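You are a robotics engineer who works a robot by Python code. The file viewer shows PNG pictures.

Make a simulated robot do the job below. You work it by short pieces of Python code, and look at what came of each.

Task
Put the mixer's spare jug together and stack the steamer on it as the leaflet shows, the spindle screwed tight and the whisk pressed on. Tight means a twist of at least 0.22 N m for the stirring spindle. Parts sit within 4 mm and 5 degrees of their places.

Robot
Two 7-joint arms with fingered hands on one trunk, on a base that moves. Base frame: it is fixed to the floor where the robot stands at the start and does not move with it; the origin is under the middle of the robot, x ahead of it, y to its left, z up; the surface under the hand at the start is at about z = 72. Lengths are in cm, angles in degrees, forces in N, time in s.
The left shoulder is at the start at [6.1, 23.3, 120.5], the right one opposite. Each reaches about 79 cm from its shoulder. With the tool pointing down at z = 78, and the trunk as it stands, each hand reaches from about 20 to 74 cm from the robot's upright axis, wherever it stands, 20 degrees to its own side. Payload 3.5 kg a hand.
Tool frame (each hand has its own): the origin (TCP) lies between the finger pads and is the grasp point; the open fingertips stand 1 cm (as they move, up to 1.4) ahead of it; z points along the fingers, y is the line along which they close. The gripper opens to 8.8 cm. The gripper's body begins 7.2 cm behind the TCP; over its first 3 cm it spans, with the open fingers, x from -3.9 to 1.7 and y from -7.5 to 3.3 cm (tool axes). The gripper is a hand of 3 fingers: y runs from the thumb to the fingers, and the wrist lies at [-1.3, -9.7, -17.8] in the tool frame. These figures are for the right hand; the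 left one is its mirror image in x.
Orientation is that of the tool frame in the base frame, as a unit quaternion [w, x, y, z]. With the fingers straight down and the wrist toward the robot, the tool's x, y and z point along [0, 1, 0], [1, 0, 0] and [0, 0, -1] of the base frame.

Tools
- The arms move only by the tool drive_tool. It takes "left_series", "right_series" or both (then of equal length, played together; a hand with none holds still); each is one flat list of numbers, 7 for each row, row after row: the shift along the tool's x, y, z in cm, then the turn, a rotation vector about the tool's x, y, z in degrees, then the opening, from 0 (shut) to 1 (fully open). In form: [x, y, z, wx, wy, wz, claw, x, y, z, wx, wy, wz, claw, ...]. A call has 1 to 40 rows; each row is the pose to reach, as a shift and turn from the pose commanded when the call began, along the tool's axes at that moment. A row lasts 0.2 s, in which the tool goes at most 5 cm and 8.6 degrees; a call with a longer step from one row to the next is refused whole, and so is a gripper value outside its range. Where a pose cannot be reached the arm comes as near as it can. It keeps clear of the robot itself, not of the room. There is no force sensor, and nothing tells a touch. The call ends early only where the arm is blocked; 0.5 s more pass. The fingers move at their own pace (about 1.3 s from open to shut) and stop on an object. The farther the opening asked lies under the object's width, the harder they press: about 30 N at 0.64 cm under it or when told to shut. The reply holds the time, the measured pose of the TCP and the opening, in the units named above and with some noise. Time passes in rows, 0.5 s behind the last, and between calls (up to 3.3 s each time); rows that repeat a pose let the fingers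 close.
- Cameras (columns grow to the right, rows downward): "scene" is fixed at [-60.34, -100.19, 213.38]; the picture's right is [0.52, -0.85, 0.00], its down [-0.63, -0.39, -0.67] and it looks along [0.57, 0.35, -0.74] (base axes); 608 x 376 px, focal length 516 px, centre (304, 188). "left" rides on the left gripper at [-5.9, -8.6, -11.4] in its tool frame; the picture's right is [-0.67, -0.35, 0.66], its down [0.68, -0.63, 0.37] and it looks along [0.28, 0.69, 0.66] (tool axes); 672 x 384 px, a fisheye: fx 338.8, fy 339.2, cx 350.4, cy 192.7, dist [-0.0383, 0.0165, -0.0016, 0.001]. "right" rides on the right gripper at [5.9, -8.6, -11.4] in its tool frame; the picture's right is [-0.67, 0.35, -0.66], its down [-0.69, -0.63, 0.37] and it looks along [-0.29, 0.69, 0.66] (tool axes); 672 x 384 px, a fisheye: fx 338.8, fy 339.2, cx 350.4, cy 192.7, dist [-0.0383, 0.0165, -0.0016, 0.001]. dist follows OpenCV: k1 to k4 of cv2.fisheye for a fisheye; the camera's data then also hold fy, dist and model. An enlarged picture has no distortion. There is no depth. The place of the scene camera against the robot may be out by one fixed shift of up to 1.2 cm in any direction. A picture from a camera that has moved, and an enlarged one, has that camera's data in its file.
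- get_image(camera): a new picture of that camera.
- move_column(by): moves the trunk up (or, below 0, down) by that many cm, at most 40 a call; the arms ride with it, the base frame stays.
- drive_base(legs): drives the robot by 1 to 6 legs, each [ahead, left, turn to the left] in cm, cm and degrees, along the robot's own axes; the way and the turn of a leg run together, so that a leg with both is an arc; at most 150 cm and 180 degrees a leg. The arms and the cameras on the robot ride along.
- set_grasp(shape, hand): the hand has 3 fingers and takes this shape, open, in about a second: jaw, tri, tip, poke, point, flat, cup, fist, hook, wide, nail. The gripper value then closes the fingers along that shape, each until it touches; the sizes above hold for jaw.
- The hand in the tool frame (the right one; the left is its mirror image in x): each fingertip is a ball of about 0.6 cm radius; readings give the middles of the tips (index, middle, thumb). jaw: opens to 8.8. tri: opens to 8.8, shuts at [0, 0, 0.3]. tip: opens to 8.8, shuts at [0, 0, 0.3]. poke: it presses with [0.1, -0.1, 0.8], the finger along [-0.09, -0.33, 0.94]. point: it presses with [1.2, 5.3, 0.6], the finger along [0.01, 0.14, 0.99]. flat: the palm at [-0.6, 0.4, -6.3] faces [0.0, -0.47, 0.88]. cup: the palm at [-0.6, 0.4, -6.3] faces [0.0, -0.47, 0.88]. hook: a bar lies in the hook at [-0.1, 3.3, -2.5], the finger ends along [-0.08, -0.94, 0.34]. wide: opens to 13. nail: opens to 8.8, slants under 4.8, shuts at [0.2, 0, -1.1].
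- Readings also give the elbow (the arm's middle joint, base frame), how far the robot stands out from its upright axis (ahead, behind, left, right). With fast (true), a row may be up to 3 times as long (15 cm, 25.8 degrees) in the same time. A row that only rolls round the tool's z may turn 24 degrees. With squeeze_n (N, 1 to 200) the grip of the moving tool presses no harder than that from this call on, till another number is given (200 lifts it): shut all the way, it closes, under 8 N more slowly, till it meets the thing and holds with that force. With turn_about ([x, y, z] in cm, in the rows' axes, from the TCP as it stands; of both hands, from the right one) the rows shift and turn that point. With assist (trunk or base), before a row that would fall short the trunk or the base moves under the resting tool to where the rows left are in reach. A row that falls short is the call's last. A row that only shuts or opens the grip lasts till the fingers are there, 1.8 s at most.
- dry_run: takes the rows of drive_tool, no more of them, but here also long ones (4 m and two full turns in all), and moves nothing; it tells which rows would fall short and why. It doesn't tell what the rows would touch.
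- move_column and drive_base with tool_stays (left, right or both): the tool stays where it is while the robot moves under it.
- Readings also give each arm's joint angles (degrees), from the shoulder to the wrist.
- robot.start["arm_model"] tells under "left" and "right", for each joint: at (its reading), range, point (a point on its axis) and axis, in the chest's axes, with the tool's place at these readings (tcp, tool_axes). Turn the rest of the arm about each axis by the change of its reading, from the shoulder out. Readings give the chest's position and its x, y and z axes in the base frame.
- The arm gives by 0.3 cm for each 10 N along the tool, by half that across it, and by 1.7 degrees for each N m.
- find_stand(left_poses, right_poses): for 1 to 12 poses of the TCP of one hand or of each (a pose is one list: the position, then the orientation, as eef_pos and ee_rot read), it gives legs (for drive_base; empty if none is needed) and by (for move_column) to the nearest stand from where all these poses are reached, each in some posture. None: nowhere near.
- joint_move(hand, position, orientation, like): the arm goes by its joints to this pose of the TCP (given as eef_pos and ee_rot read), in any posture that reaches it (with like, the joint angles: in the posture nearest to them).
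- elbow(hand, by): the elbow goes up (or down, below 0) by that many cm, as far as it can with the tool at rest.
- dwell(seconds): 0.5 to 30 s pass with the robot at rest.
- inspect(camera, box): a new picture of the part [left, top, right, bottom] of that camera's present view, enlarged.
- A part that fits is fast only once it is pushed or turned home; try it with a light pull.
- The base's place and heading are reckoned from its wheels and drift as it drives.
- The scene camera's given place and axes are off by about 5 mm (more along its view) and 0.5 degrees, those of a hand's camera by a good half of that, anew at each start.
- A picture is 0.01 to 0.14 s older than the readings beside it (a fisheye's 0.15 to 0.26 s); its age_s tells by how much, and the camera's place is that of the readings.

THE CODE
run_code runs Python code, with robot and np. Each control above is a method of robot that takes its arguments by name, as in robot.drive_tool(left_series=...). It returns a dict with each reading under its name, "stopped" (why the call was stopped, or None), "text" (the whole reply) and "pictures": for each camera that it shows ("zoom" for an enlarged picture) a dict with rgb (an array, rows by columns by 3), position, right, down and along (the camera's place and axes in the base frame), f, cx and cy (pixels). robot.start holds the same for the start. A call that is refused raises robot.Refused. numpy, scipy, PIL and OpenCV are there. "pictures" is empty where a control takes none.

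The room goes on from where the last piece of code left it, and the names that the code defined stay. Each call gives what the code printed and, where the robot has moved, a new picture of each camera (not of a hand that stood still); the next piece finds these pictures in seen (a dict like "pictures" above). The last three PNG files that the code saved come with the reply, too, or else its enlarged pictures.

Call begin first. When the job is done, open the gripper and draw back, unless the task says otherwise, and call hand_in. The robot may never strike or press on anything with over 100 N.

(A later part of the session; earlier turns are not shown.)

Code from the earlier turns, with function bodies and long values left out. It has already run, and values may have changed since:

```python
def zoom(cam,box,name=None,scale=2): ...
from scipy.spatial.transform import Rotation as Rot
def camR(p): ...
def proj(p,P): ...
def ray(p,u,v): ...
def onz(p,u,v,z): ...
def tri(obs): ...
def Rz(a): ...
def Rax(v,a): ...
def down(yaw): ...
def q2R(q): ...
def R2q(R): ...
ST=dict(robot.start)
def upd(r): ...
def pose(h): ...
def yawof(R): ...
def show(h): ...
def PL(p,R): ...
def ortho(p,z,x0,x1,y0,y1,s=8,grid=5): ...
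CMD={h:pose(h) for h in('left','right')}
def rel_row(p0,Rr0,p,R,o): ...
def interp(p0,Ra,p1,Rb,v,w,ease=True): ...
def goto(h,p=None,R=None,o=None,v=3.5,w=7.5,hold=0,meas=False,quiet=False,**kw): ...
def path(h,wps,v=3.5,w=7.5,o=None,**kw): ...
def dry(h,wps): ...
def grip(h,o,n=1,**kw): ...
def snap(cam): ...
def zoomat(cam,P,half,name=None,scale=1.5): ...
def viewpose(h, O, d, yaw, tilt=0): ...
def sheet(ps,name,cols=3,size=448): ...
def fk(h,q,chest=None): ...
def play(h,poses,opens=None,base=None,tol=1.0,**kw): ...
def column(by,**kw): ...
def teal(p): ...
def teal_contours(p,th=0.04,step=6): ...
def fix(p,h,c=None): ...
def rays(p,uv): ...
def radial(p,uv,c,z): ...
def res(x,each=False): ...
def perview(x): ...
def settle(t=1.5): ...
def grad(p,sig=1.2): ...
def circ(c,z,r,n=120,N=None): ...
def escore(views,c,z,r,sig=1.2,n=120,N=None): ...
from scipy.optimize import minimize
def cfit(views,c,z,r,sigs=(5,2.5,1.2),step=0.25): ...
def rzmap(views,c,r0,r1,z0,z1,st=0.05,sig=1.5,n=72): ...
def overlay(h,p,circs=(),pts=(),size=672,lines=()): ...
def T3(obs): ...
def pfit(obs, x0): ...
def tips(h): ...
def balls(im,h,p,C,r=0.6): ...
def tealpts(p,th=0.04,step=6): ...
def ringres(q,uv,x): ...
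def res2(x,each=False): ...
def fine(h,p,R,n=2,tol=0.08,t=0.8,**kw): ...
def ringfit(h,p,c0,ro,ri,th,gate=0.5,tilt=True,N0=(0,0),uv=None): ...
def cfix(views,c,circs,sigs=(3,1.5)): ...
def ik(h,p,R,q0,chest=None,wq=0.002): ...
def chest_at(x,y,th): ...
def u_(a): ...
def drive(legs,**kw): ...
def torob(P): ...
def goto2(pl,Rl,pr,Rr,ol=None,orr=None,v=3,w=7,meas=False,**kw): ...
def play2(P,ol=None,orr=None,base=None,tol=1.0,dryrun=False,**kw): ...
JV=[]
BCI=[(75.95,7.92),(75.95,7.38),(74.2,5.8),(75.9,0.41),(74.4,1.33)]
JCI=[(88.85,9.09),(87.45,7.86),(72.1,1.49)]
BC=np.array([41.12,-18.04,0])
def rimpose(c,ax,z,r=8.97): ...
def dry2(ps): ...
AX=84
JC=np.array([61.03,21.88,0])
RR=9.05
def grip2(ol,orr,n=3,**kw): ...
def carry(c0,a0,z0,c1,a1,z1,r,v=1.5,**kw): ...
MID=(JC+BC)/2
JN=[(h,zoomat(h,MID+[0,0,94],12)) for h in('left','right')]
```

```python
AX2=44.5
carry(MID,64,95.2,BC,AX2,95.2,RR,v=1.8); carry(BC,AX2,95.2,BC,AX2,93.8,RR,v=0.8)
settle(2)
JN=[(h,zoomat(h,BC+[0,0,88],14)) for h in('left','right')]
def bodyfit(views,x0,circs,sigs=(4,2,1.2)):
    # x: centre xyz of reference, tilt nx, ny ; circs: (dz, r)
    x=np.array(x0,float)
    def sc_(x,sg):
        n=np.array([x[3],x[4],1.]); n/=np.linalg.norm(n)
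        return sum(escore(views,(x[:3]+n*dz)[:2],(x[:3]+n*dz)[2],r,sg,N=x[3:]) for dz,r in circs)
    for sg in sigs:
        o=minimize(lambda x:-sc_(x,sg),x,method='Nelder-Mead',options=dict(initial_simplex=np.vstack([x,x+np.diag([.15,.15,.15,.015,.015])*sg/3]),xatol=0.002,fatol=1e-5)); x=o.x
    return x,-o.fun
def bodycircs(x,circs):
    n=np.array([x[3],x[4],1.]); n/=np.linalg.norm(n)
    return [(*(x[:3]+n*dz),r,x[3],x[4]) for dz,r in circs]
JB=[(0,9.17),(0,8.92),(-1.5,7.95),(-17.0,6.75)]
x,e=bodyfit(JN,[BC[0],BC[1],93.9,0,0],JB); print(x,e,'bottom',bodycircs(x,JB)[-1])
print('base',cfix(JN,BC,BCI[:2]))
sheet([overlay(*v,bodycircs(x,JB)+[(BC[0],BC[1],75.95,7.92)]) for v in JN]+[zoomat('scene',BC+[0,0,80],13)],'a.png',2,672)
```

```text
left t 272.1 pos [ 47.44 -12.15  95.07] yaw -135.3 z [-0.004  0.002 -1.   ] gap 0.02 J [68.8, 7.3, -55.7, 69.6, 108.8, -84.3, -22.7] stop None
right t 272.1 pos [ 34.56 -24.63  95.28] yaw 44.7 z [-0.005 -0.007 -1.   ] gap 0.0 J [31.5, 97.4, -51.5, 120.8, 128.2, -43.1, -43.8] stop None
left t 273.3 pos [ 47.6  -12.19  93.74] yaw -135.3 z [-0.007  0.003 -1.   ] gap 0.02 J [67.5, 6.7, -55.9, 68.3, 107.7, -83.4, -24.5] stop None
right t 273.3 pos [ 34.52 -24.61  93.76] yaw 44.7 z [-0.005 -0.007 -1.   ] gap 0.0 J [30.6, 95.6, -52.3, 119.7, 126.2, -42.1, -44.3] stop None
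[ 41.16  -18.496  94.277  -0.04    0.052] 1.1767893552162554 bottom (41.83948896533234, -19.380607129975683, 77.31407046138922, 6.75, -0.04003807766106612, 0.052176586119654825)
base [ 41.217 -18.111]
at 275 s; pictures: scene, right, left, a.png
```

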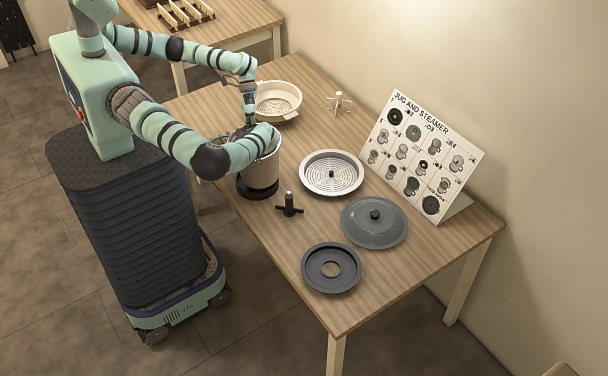

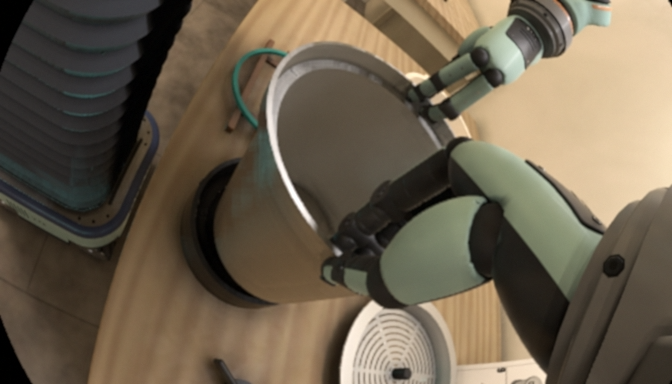

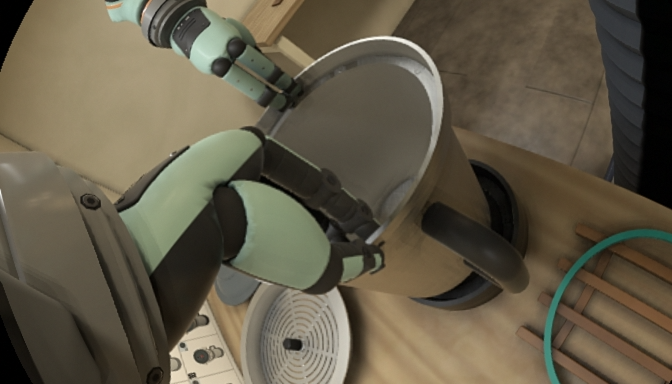

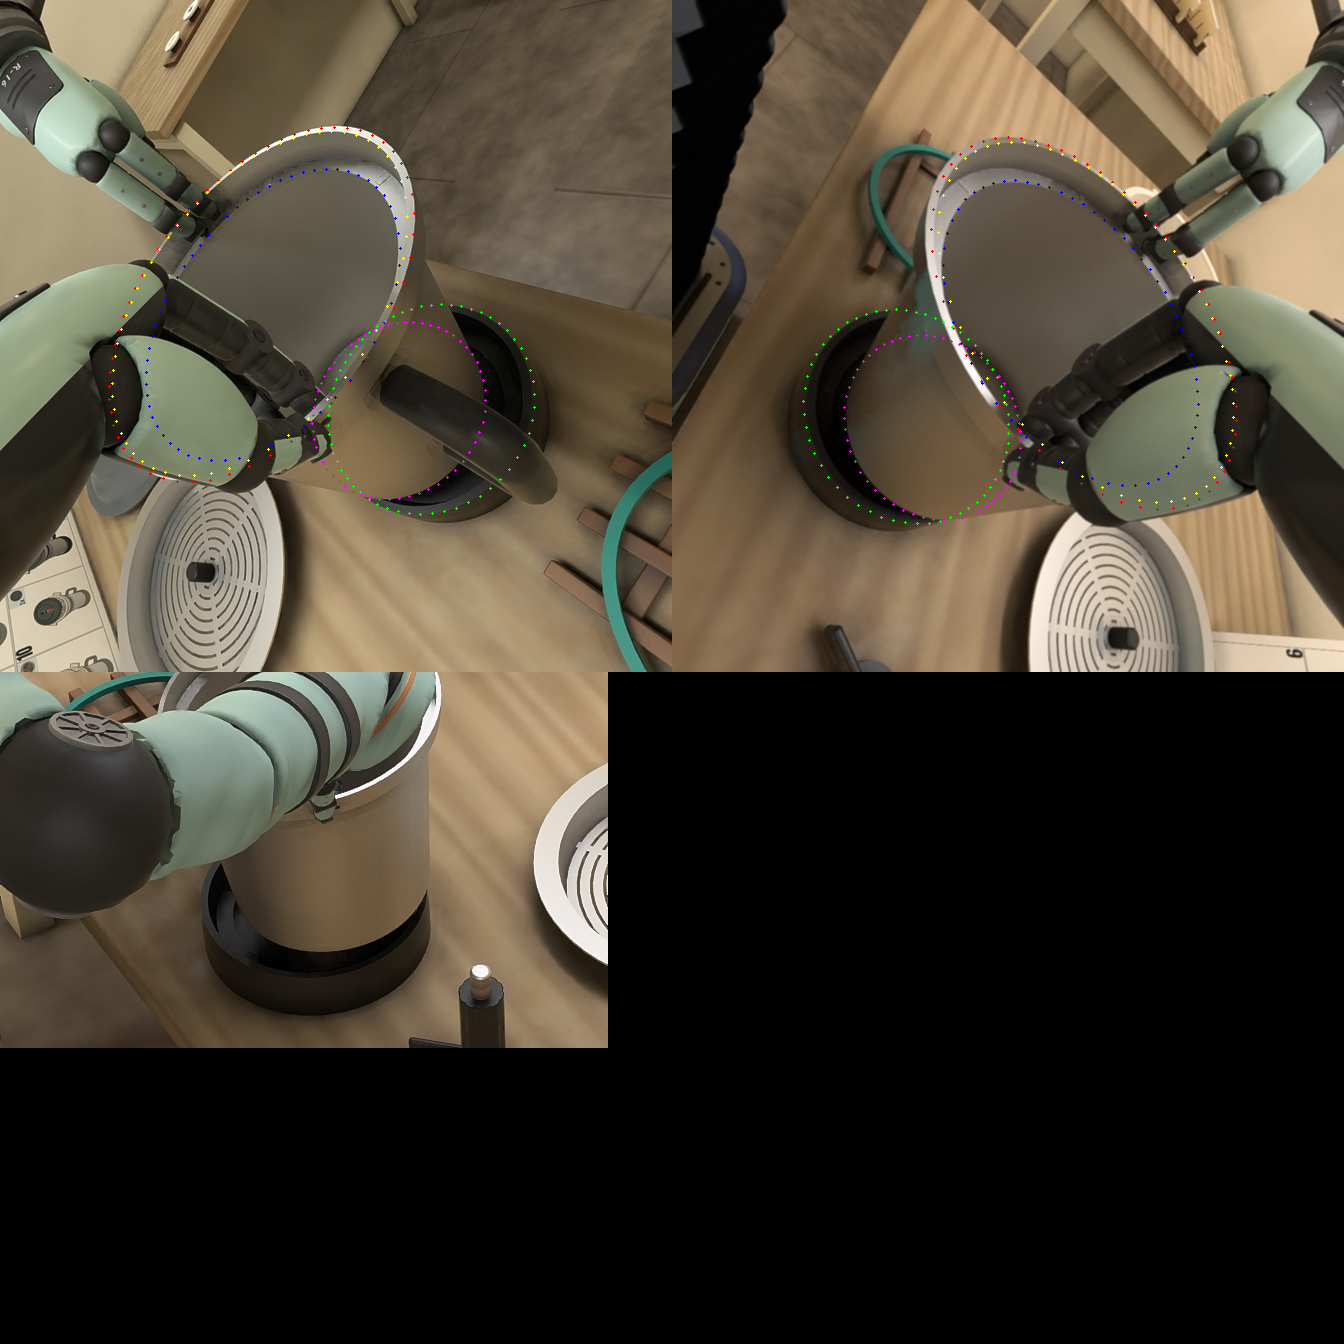

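```python
def rigid(hands,c_from,c_to,rv=np.zeros(3),n=5,**kw):
    c_from=np.asarray(c_from,float); c_to=np.asarray(c_to,float); P={h:[] for h in hands}
    for t in np.arange(1,n+1)/n:
        M=Rot.from_rotvec(np.asarray(rv)*t).as_matrix(); c=c_from+(c_to-c_from)*t
        for h in hands: P[h].append((c+M@(CMD[h][0]-c_from),M@CMD[h][1]))
    if len(hands)==2: return play2(P,**kw)
    r=play(hands[0],P[hands[0]],**kw); show(hands[0]); return r
def uprv(x):
    n=np.array([x[3],x[4],1.]); n/=np.linalg.norm(n); return np.cross(n,[0,0,1.])
BC=np.array([41.16,-18.07,0]); HH=('left','right')
rigid(HH,x[:3],[BC[0],BC[1],93.9],uprv(x)); settle(2)
JN=[(h,zoomat(h,BC+[0,0,86],14)) for h in HH]
x,e=bodyfit(JN,[BC[0],BC[1],93.9,0,0],JB); print(x,e,'bottom',np.array(bodycircs(x,JB)[-1]))
print('base',cfix(JN,BC,BCI[:2]))
sheet([overlay(*v,bodycircs(x,JB)+[(BC[0],BC[1],75.95,7.92)]) for v in JN],'a.png',2,672)
```

```text
left t 276.7 pos [ 47.57 -11.68  93.36] yaw -135.3 z [-0.046  0.052 -0.998] gap 0.02 J [68.3, 5.8, -56.0, 64.9, 111.5, -86.2, -24.1] stop None
right t 276.7 pos [ 34.56 -24.08  93.29] yaw 44.5 z [-0.046  0.05  -0.998] gap 0.0 J [31.1, 93.4, -52.6, 117.5, 129.7, -45.6, -43.8] stop None
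[ 40.952 -17.966  93.752  -0.021   0.022] 1.2074445409638062 bottom [ 41.313 -18.347  76.76    6.75   -0.021   0.022]
base [ 41.118 -18.049]
at 279 s; pictures: scene, right, left, a.png
```

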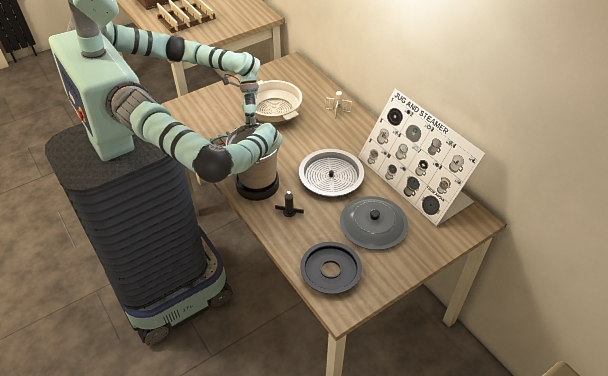

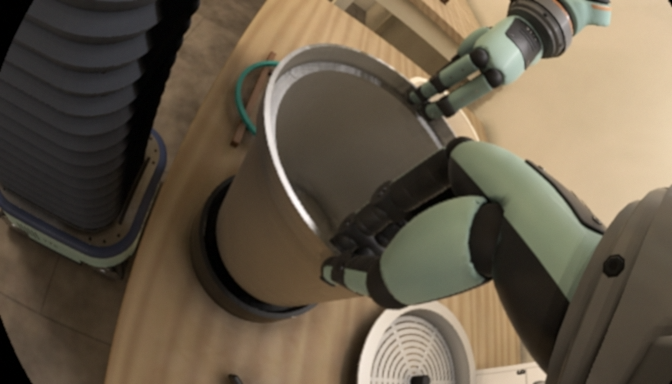

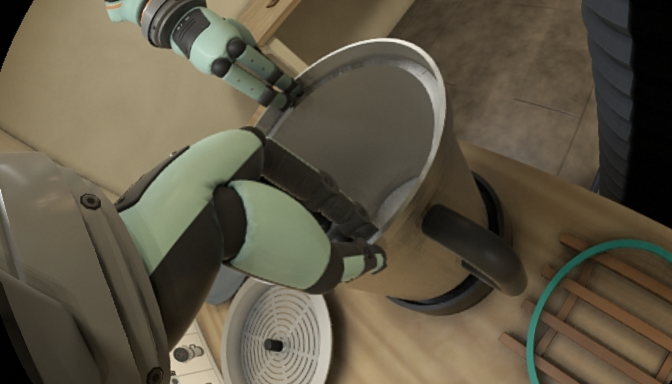

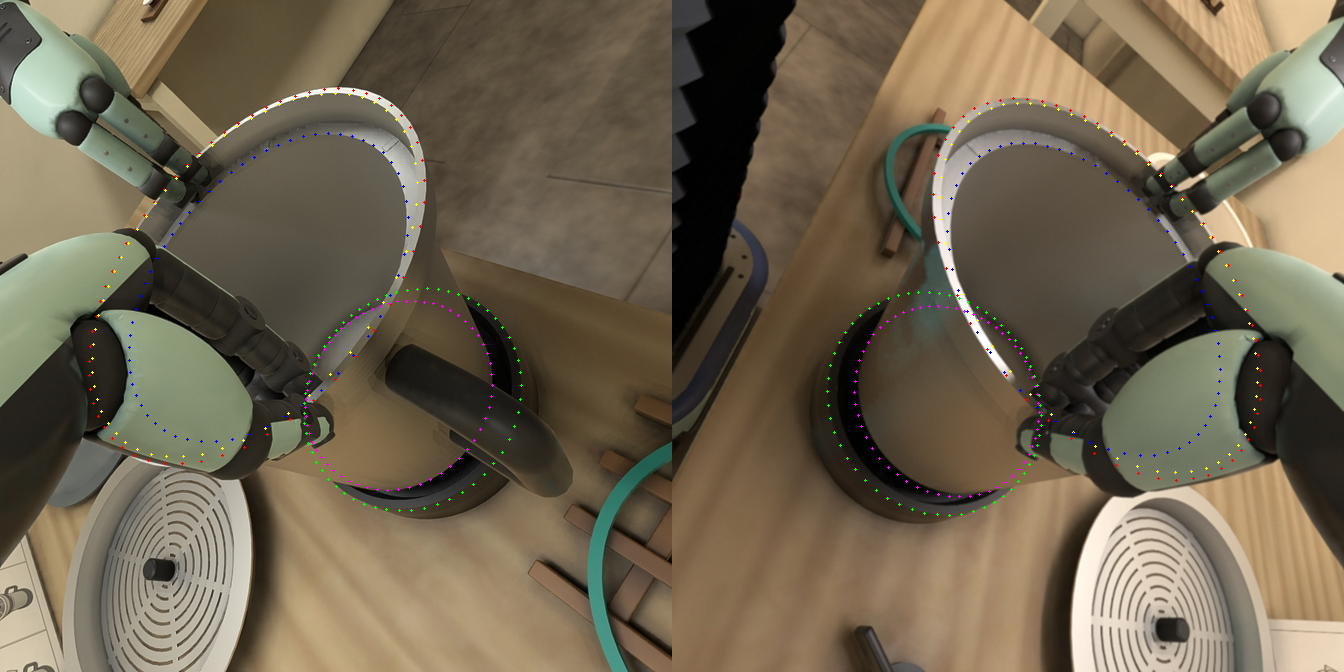

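```python
z0=np.zeros(3)
rigid(HH,z0,[-0.12,0.2,0],n=1)
rigid(HH,z0,[0,0,-1.5],n=4); settle(0.5)
rigid(HH,z0,[0,0,-0.9],n=4); settle(1.5)
for h in HH: print(CMD[h][0],pose(h)[0],ST[h+'_fingertips'])
JN=[(h,zoomat(h,BC+[0,0,84],14)) for h in HH]
x,e=bodyfit(JN,[BC[0],BC[1],91.4,0,0],JB[:3]); print(x,e,'bottom',np.array(bodycircs(x,JB)[-1]))
print('base',cfix(JN,BC,BCI[:2]))
sheet([overlay(*v,bodycircs(x,JB)+[(BC[0],BC[1],75.95,7.92)]) for v in JN],'a.png',2,672)
```

```text
left t 279.3 pos [ 47.4  -11.31  93.5 ] yaw -135.7 z [-0.043  0.053 -0.998] gap 0.02 J [68.1, 6.3, -56.1, 66.1, 111.5, -86.4, -23.7] stop None
right t 279.3 pos [ 34.5  -23.83  93.29] yaw 44.5 z [-0.046  0.05  -0.998] gap 0.0 J [31.1, 93.5, -52.6, 118.0, 129.4, -45.4, -43.4] stop None
left t 280.3 pos [ 47.44 -11.35  91.95] yaw -135.5 z [-0.043  0.053 -0.998] gap 0.02 J [66.8, 5.4, -56.4, 64.3, 110.3, -85.3, -25.8] stop None
right t 280.3 pos [ 34.52 -23.99  91.81] yaw 44.5 z [-0.046  0.05  -0.998] gap 0.0 J [30.2, 91.8, -53.3, 116.7, 127.9, -44.5, -44.2] stop None
left t 281.9 pos [ 47.28 -11.37  91.11] yaw -135.4 z [-0.046  0.056 -0.997] gap 0.02 J [66.0, 5.0, -56.6, 63.5, 109.6, -84.7, -26.8] stop None
right t 281.9 pos [ 34.46 -24.    90.89] yaw 44.5 z [-0.046  0.052 -0.998] gap 0.0 J [29.7, 90.5, -53.7, 115.8, 126.9, -44.1, -44.6] stop None
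[ 47.437 -11.049  91.121] [ 47.27 -11.38  91.11] [[-0.44, 0.45, 0.27], [1.03, 0.64, 0.22], [0.0, -0.43, 0.1]]
[ 34.525 -23.732  90.977] [ 34.46 -23.99  90.9 ] [[0.37, 0.43, 0.38], [-1.03, 0.36, 0.33], [-0.15, -0.58, 0.18]]
[ 40.964 -17.75   91.51   -0.019   0.037] 0.8929503913993095 bottom [ 41.284 -18.379  74.525   6.75   -0.019   0.037]
base [ 41.136 -18.016]
at 283 s; pictures: scene, right, left, a.png
```

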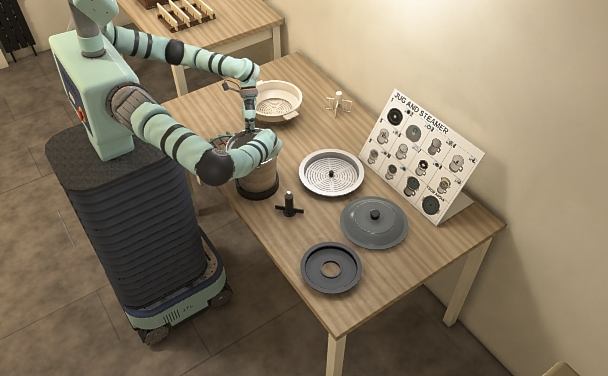

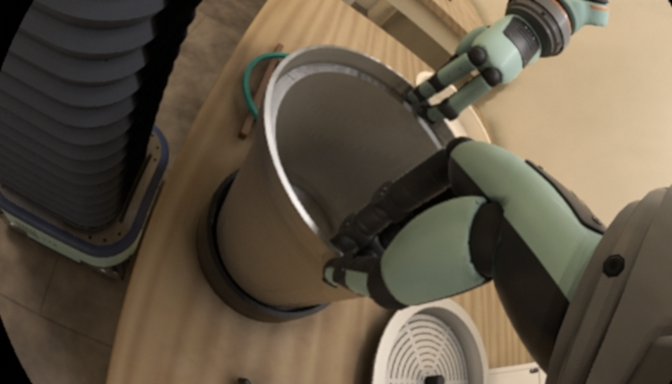

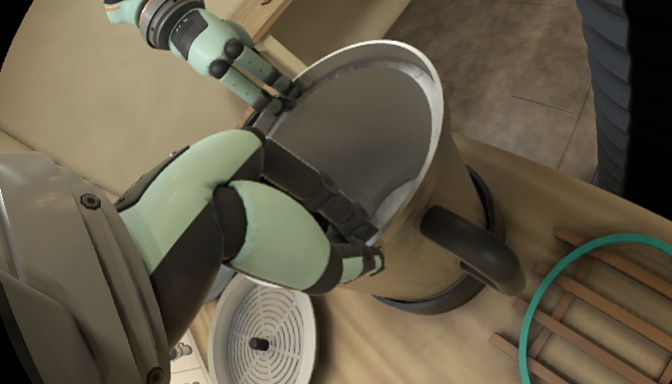

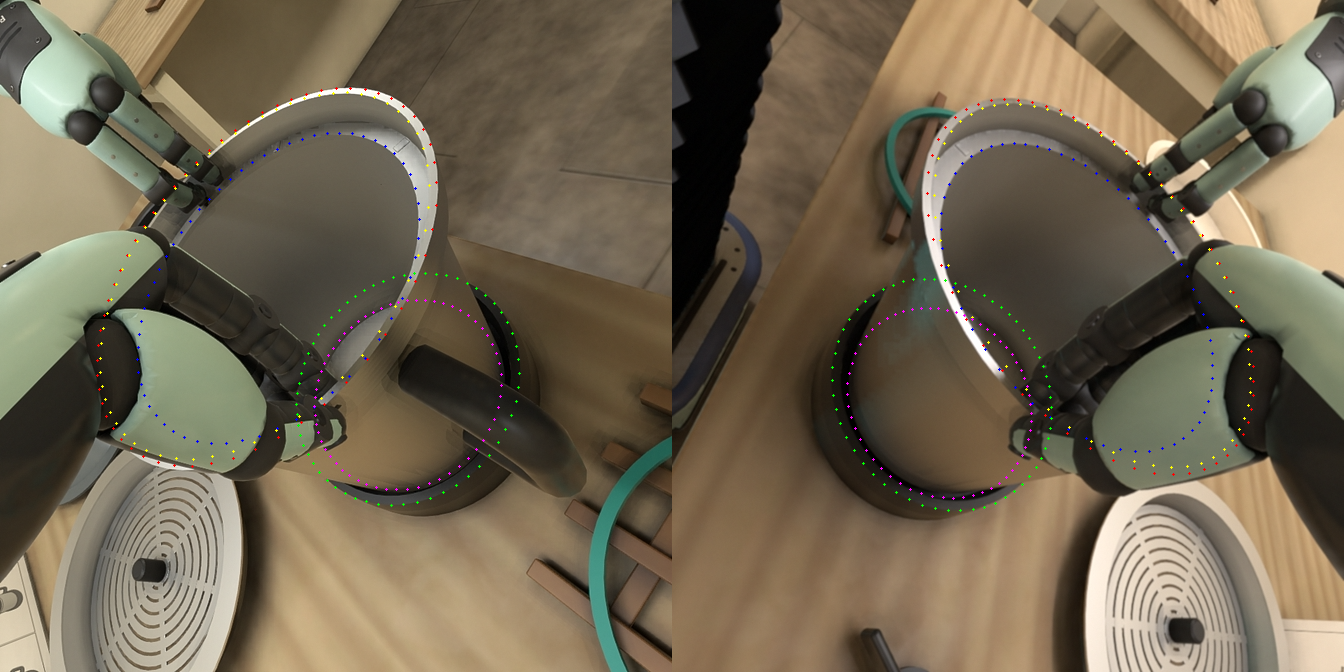

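```python
rigid(HH,z0,[0.08,-0.12,-0.4],n=3); settle(0.7)
for h in HH: print(CMD[h][0],pose(h)[0],ST[h+'_fingertips'])
grip2(0.3,0.3,2)
rigid(HH,z0,[0,0,5],n=5)
pl,Rl=CMD['left']; pr,Rr=CMD['right']
goto2([52,2,101],-100,[41,-22,102],40,meas=True); settle(2)
JN=[(h,zoomat(h,BC+[0,0,86],13)) for h in HH]
x,e=bodyfit(JN,[BC[0],BC[1],91.2,0,0],JB[:3]); print(x,e,'bottom',np.array(bodycircs(x,JB)[-1]))
sheet([overlay(*v,bodycircs(x,JB)[:3]) for v in JN],'a.png',2,672)
```

```text
left t 284.5 pos [ 47.49 -11.63  90.74] yaw -135.4 z [-0.047  0.052 -0.998] gap 0.02 J [66.0, 4.5, -56.5, 62.3, 109.4, -84.4, -27.6] stop None
right t 284.5 pos [ 34.61 -24.07  90.74] yaw 44.6 z [-0.042  0.05  -0.998] gap 0.0 J [29.5, 90.0, -53.6, 114.9, 127.2, -44.3, -45.3] stop None
[ 47.517 -11.169  90.721] [ 47.48 -11.64  90.74] [[-0.44, 0.45, 0.27], [1.14, 0.61, 0.21], [0.1, -0.44, 0.22]]
[ 34.605 -23.852  90.577] [ 34.6  -24.07  90.74] [[0.37, 0.43, 0.38], [-1.03, 0.36, 0.33], [-0.15, -0.58, 0.18]]
left t 287.6 pos [ 47.61 -11.22  90.6 ] yaw -135.3 z [-0.042  0.054 -0.998] gap 2.55 J [65.7, 4.8, -56.6, 62.7, 109.3, -84.5, -27.6] stop None
right t 287.6 pos [ 34.56 -23.85  90.5 ] yaw 44.6 z [-0.046  0.05  -0.998] gap 2.78 J [29.6, 89.7, -53.9, 115.0, 126.2, -44.1, -44.5] stop None
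left t 289.0 pos [ 47.68 -11.28  95.58] yaw -135.2 z [-0.045  0.053 -0.998] gap 2.55 J [70.0, 7.3, -55.3, 67.4, 113.3, -88.1, -21.0] stop None
right t 289.0 pos [ 34.45 -23.89  95.66] yaw 44.6 z [-0.046  0.05  -0.998] gap 2.78 J [32.0, 95.9, -50.5, 119.4, 132.0, -47.5, -41.6] stop None
left t 291.1 pos [ 51.99   1.87 101.2 ] yaw -100.2 z [ 0.002 -0.004 -1.   ] gap 2.55 J [60.7, 39.8, -53.8, 114.8, 92.3, -78.6, 25.9] stop None
right t 291.1 pos [ 41.26 -22.06 102.03] yaw 39.8 z [ 0.005  0.002 -1.   ] gap 2.78 J [47.2, 90.6, -51.5, 120.4, 121.4, -52.4, -17.3] stop None
[ 41.151 -18.046  91.138  -0.002   0.004] 1.184710157613349 bottom [ 41.179 -18.121  74.139   6.75   -0.002   0.004]
at 293 s; pictures: scene, right, left, a.png
```

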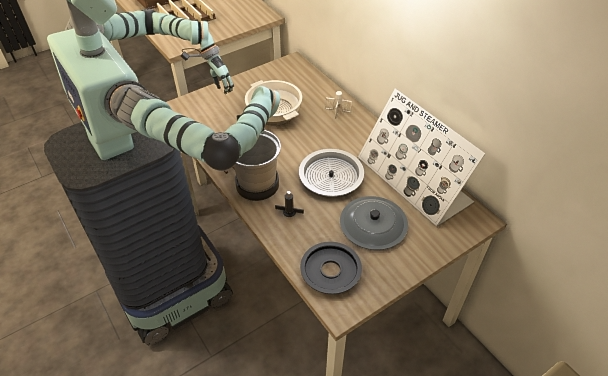

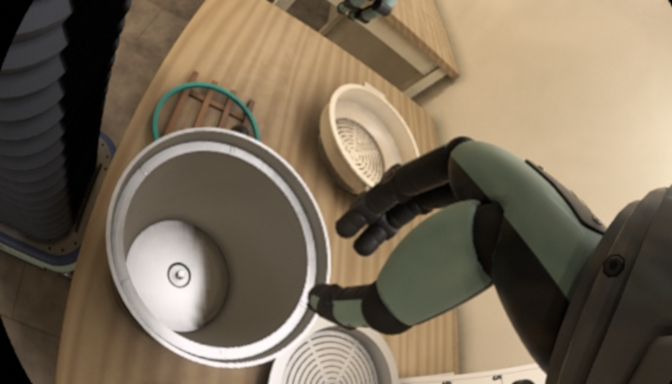

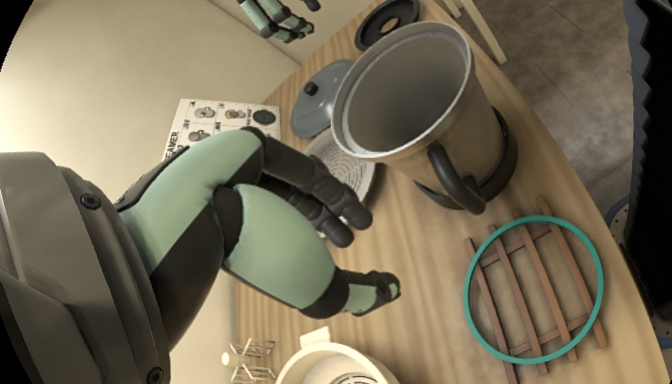

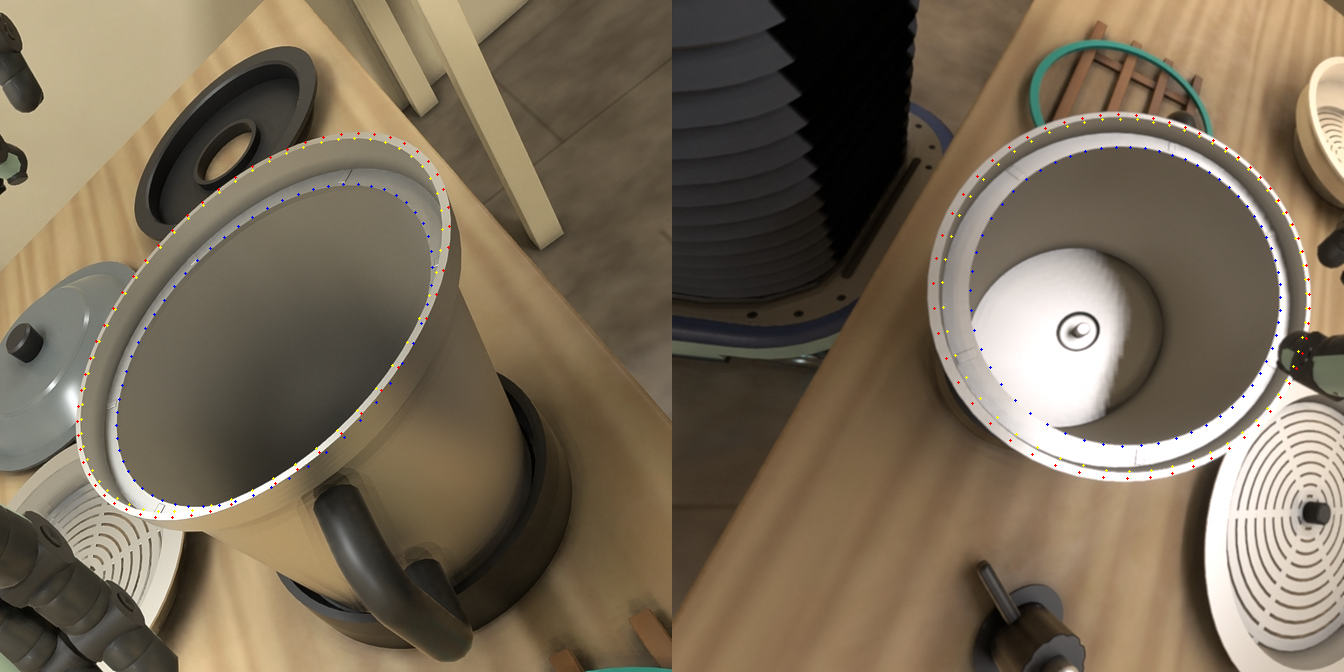

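```python
BC=np.array([41.15,-18.05,0])
goto('right',[41,-20,101],-10,meas=True,o=0.55); settle(1.5)
pt,Rt=pose('right')
p=zoomat('left',pt+[0,0,7],14)
def cyl(c,z0,z1,r,n=8): return [(c[0],c[1],z,r) for z in np.linspace(z0,z1,n)]
a=overlay('left',p,[(pt[0],pt[1],pt[2]+7.05,7.95),(pt[0],pt[1],pt[2]+8.55,8.9)],pts=[pt,pt+Rt@[5.9,-8.6,-11.4]])
goto('right',[41,-20,101],66,meas=True); settle(1.5)
pt,Rt=pose('right')
p=zoomat('left',pt+[0,0,7],14)
b=overlay('left',p,[(pt[0],pt[1],pt[2]+7.05,7.95),(pt[0],pt[1],pt[2]+8.55,8.9)],pts=[pt,pt+Rt@[5.9,-8.6,-11.4]])
SPC=np.array([36.1,-35.2,0]); SV=[]
for yw,d in[(45,26),(0,24)]:
    pp,R=viewpose('right',SPC+[0,0,78],d,yw); print(pp)
    if not SV: goto('right',[pp[0],pp[1],99],R,meas=True)
    goto('right',pp,R,meas=True); settle(2); SV.append(('right',zoomat('right',SPC+[0,0,78],7)))
SB=[(0,1.47),(2.05,0.55),(-8.35,2.37)]
for v in SV: print(cfix([v],SPC,[(80.38+dz,r) for dz,r in SB],sigs=(10,5,2)))
x,e=bodyfit(SV,[*cfix(SV,SPC,[(80.38+dz,r) for dz,r in SB],sigs=(10,5,2)),80.38,0,0],SB,sigs=(2,1.2)); print(x,e)
sheet([a,b]+[overlay(*v,bodycircs(x,SB)) for v in SV],'a.png',2,672)
```

```text
right t 295.3 pos [ 40.87 -19.82 100.92] yaw -10.1 z [ 0.004 -0.005 -1.   ] gap 4.69 J [47.3, 88.0, -54.0, 140.1, 67.8, -68.8, 81.4] stop None
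right t 299.6 pos [ 41.05 -20.1  101.06] yaw 66.1 z [-0.006  0.009 -1.   ] gap 4.69 J [50.2, 82.0, -52.1, 112.8, 137.5, -71.1, -39.1] stop None
[ 38.428 -41.953  89.798]
right t 303.3 pos [ 38.41 -41.92  98.99] yaw 45.2 z [ 0.006 -0.002 -1.   ] gap 4.69 J [43.0, 84.9, -49.0, 75.1, 153.1, -81.0, -57.8] stop None
right t 304.7 pos [ 38.38 -41.94  89.66] yaw 44.8 z [-0.004  0.002 -1.   ] gap 4.69 J [38.0, 74.9, -50.8, 66.0, 148.6, -75.4, -67.5] stop None
[ 33.873 -41.581  88.014]
right t 308.7 pos [ 34.06 -41.56  88.25] yaw 0.0 z [ 0.007  0.004 -1.   ] gap 4.69 J [28.5, 92.5, -61.3, 94.6, 126.0, -20.9, -34.6] stop None
[ 36.001 -34.986]
[ 35.997 -35.088]
[ 35.906 -35.075  80.566  -0.003  -0.002] 1.0951835438500994
at 311 s; pictures: scene, right, a.png
```

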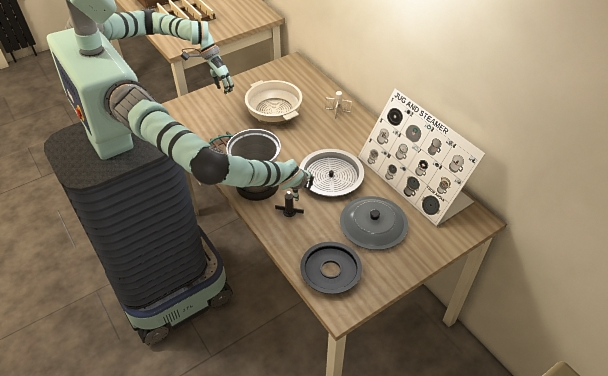

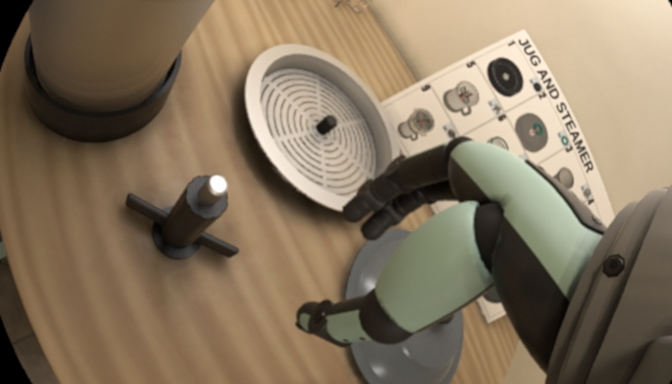

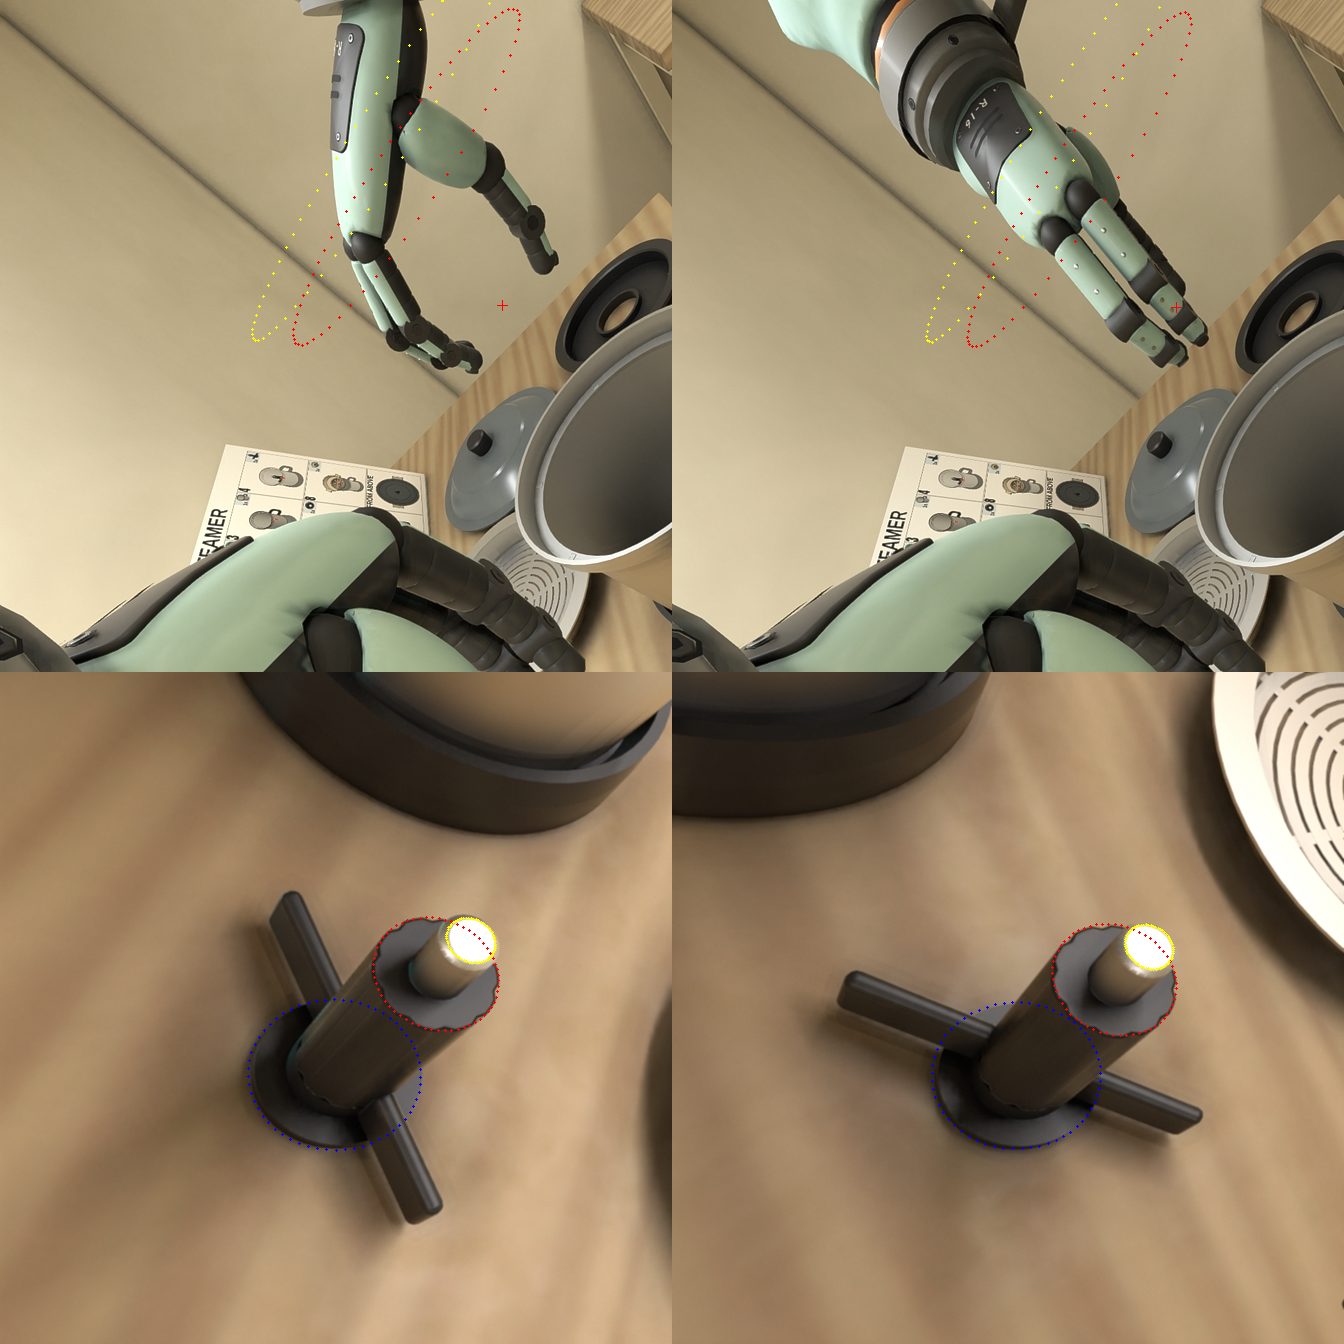

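```python
SPC=np.array([35.97,-35.05,0]); R=down(0)
G=SPC+[0,0,79.85]+R@[0.15,0,0]
goto('right',G+[0,0,6],R,meas=True,o=0.6); goto('right',G+[0,0,3.5],R,meas=True); fine('right',G+[0,0,3.5],R,n=1)
goto('right',G,R,v=1,meas=True); settle(1)
p=zoomat('right',G,5); x,e=bodyfit([('right',p)],[*SPC[:2],80.45,0,0],SB[:2],sigs=(4,2)); print(x)
grip('right',0.38,1); grip('right',0.15,5,squeeze_n=20); settle(0.5); print(ST['right_fingertips'])
goto('right',G+[0,0,3],R,v=0.8); settle(1.5); print(ST['right_fingertips'])
p2=zoomat('right',pose('right')[0]-[0,0,3],7.5)
sheet([overlay('right',p,bodycircs(x,SB)),p2],'a.png',2,672)
```

```text
right t 312.1 pos [ 36.05 -35.05  85.68] yaw 0.0 z [-0.001  0.001 -1.   ] gap 5.22 J [40.6, 90.2, -77.8, 104.9, 72.6, -13.1, 17.6] stop None
right t 312.7 pos [ 35.86 -34.97  83.19] yaw 0.0 z [-0.001  0.001 -1.   ] gap 5.22 J [37.0, 86.9, -76.2, 102.0, 67.4, -11.8, 20.0] stop None
right t 314.7 pos [ 35.78 -34.95  83.29] yaw 0.0 z [-0.003  0.    -1.   ] gap 5.22 J [36.6, 87.1, -75.5, 102.5, 66.7, -12.3, 20.9] stop None
right t 316.2 pos [ 36.01 -34.85  79.99] yaw 0.1 z [ 0.001 -0.004 -1.   ] gap 5.22 J [32.9, 81.7, -73.5, 97.2, 61.7, -11.0, 22.0] stop None
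[ 36.05  -35.185  80.501   0.028   0.045]
right t 318.5 pos [ 35.99 -34.86  80.01] yaw 0.1 z [ 0.001 -0.004 -1.   ] gap 3.28 J [32.8, 81.7, -73.4, 97.2, 61.6, -11.0, 22.1] stop None
right t 320.3 pos [ 36.   -34.87  80.  ] yaw 0.1 z [ 0.001 -0.004 -1.   ] gap 2.07 J [32.8, 81.7, -73.3, 97.2, 61.5, -11.0, 22.1] stop None
[[0.57, 1.62, 0.35], [-1.05, 1.62, 0.36], [0.11, -1.8, 0.15]]
right t 322.5 pos [ 36.03 -34.98  83.08] yaw 0.1 z [ 0.003 -0.006 -1.   ] gap 2.07 J [35.3, 86.3, -74.0, 102.0, 64.6, -12.7, 22.3] stop None
[[0.57, 1.62, 0.35], [-0.94, 1.67, 0.28], [0.05, -1.78, 0.19]]
at 324 s; pictures: scene, right, a.png
```

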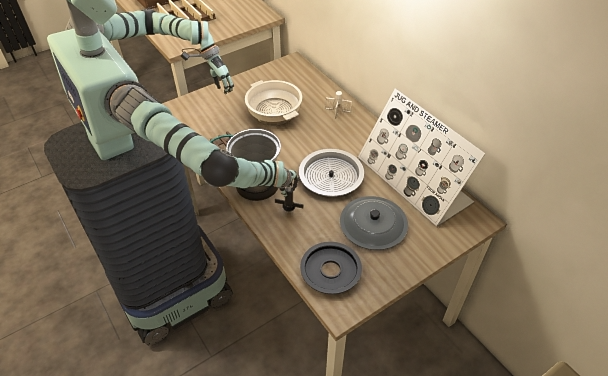

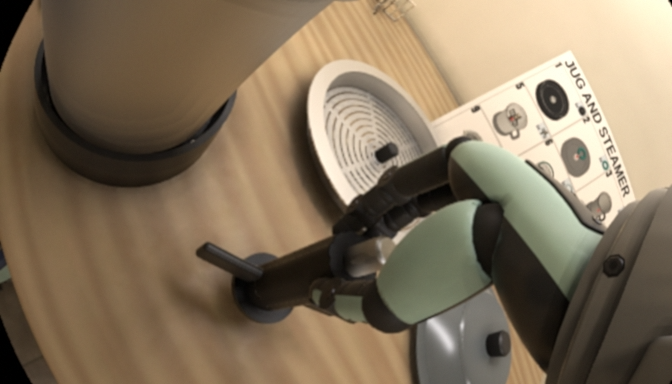

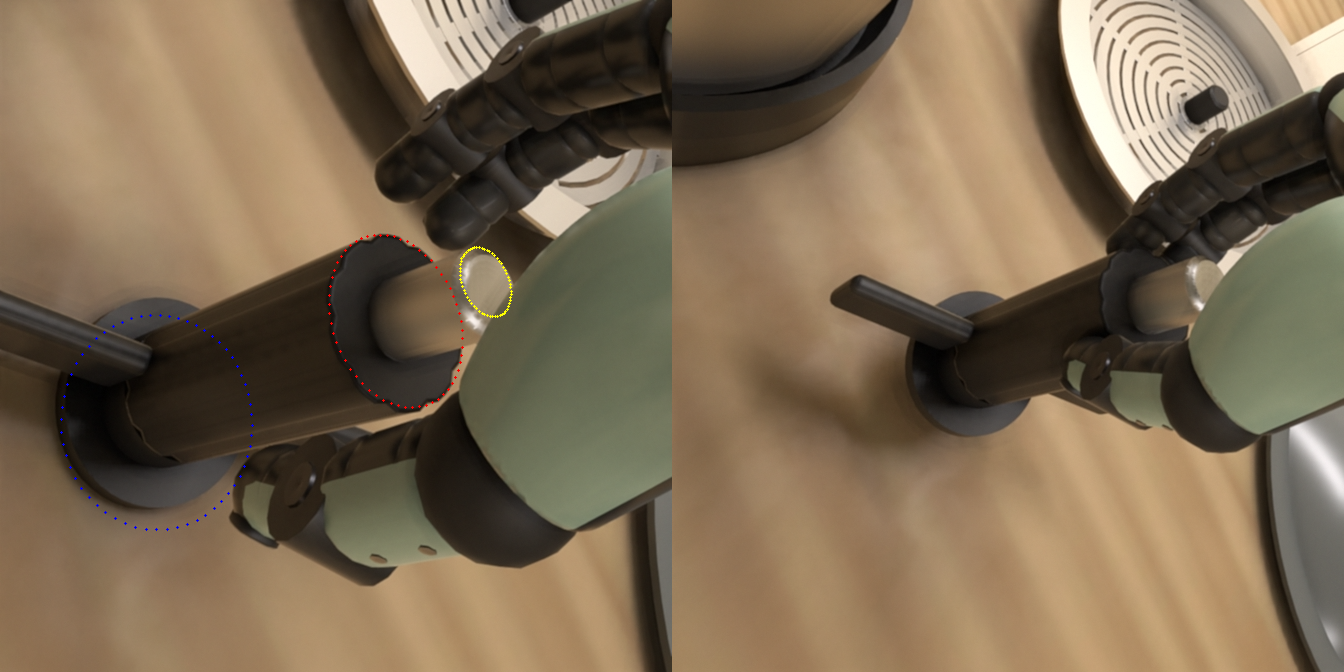

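```python
goto('right',G+[0,0,22.5],R,v=2.5)
goto('right',BC+[0,0,102.5],10,v=2,meas=True)
pt,Rt=pose('right')
pl,Rl=viewpose('left',pt-[0,0,3],27,-105,-45); print(pl)
dry('left',[(pl,Rl)])
```

```text
right t 326.4 pos [ 35.85 -34.76 102.41] yaw 0.2 z [ 0.    -0.006 -1.   ] gap 2.07 J [52.8, 110.4, -69.7, 119.4, 108.2, -31.2, 4.3] stop None
right t 329.0 pos [ 41.4  -17.98 102.66] yaw 9.7 z [ 0.006  0.    -1.   ] gap 2.1 J [61.8, 92.4, -67.1, 137.7, 77.3, -50.7, 52.5] stop None
[ 50.6    -8.534 106.102]
every row is in reach
left fingertips at the last pose, as now bent (base frame): [[49.7, -9.9, 107.3], [51.0, -10.3, 107.3], [50.9, -7.4, 104.6]]
at 329 s; pictures: scene, right
```

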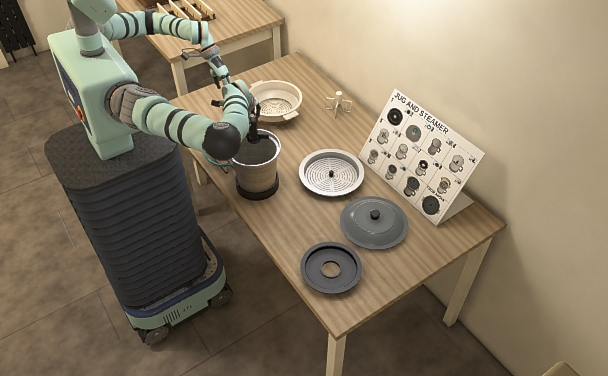

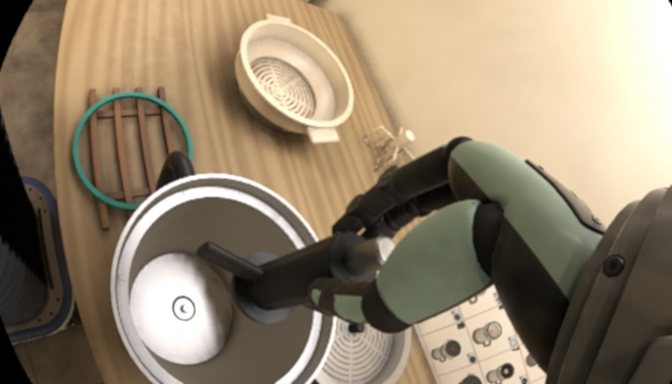

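```python
pl,Rl=viewpose('left',pt-[0,0,4],34,-105,-45); print(pl)
goto('left',pl,Rl,meas=True); settle(2)
pt,Rt=pose('right')
SH=[(h,zoomat(h,pt-[0,0,3],7.5)) for h in HH]
SB=[(0,1.47),(2.05,0.55),(-8.3,2.37),(-8.7,2.37)]
x,e=bodyfit(SH,[*(pt+Rt@[-0.2,0,-0.45]),0,0],SB,sigs=(4,2,1.2)); print(x,e, Rt.T@(x[:3]-pt))
pj=zoomat('right',BC+[0,0,75],4)
st=cfix([('right',pj)],BC,[(75.9,0.41),(74.4,1.45)],sigs=(6,3)); print('stud',st)
sheet([overlay(*v,bodycircs(x,SB)) for v in SH]+[overlay('right',pj,[(*st,75.9,.41),(*st,74.4,1.45)])],'a.png',2,672)
```

```text
[ 52.456  -2.148 107.285]
left t 331.2 pos [ 52.75  -2.01 107.25] yaw -104.7 z [-0.177 -0.682 -0.71 ] gap 2.55 J [37.3, 33.2, -33.3, 112.2, 102.2, -46.5, -23.2] stop None
[ 41.486 -18.026 103.141  -0.003   0.013] 1.0199313207913323 [-0.051  0.092 -0.491]
stud [ 41.17  -17.836]
at 333 s; pictures: scene, left, a.png
```

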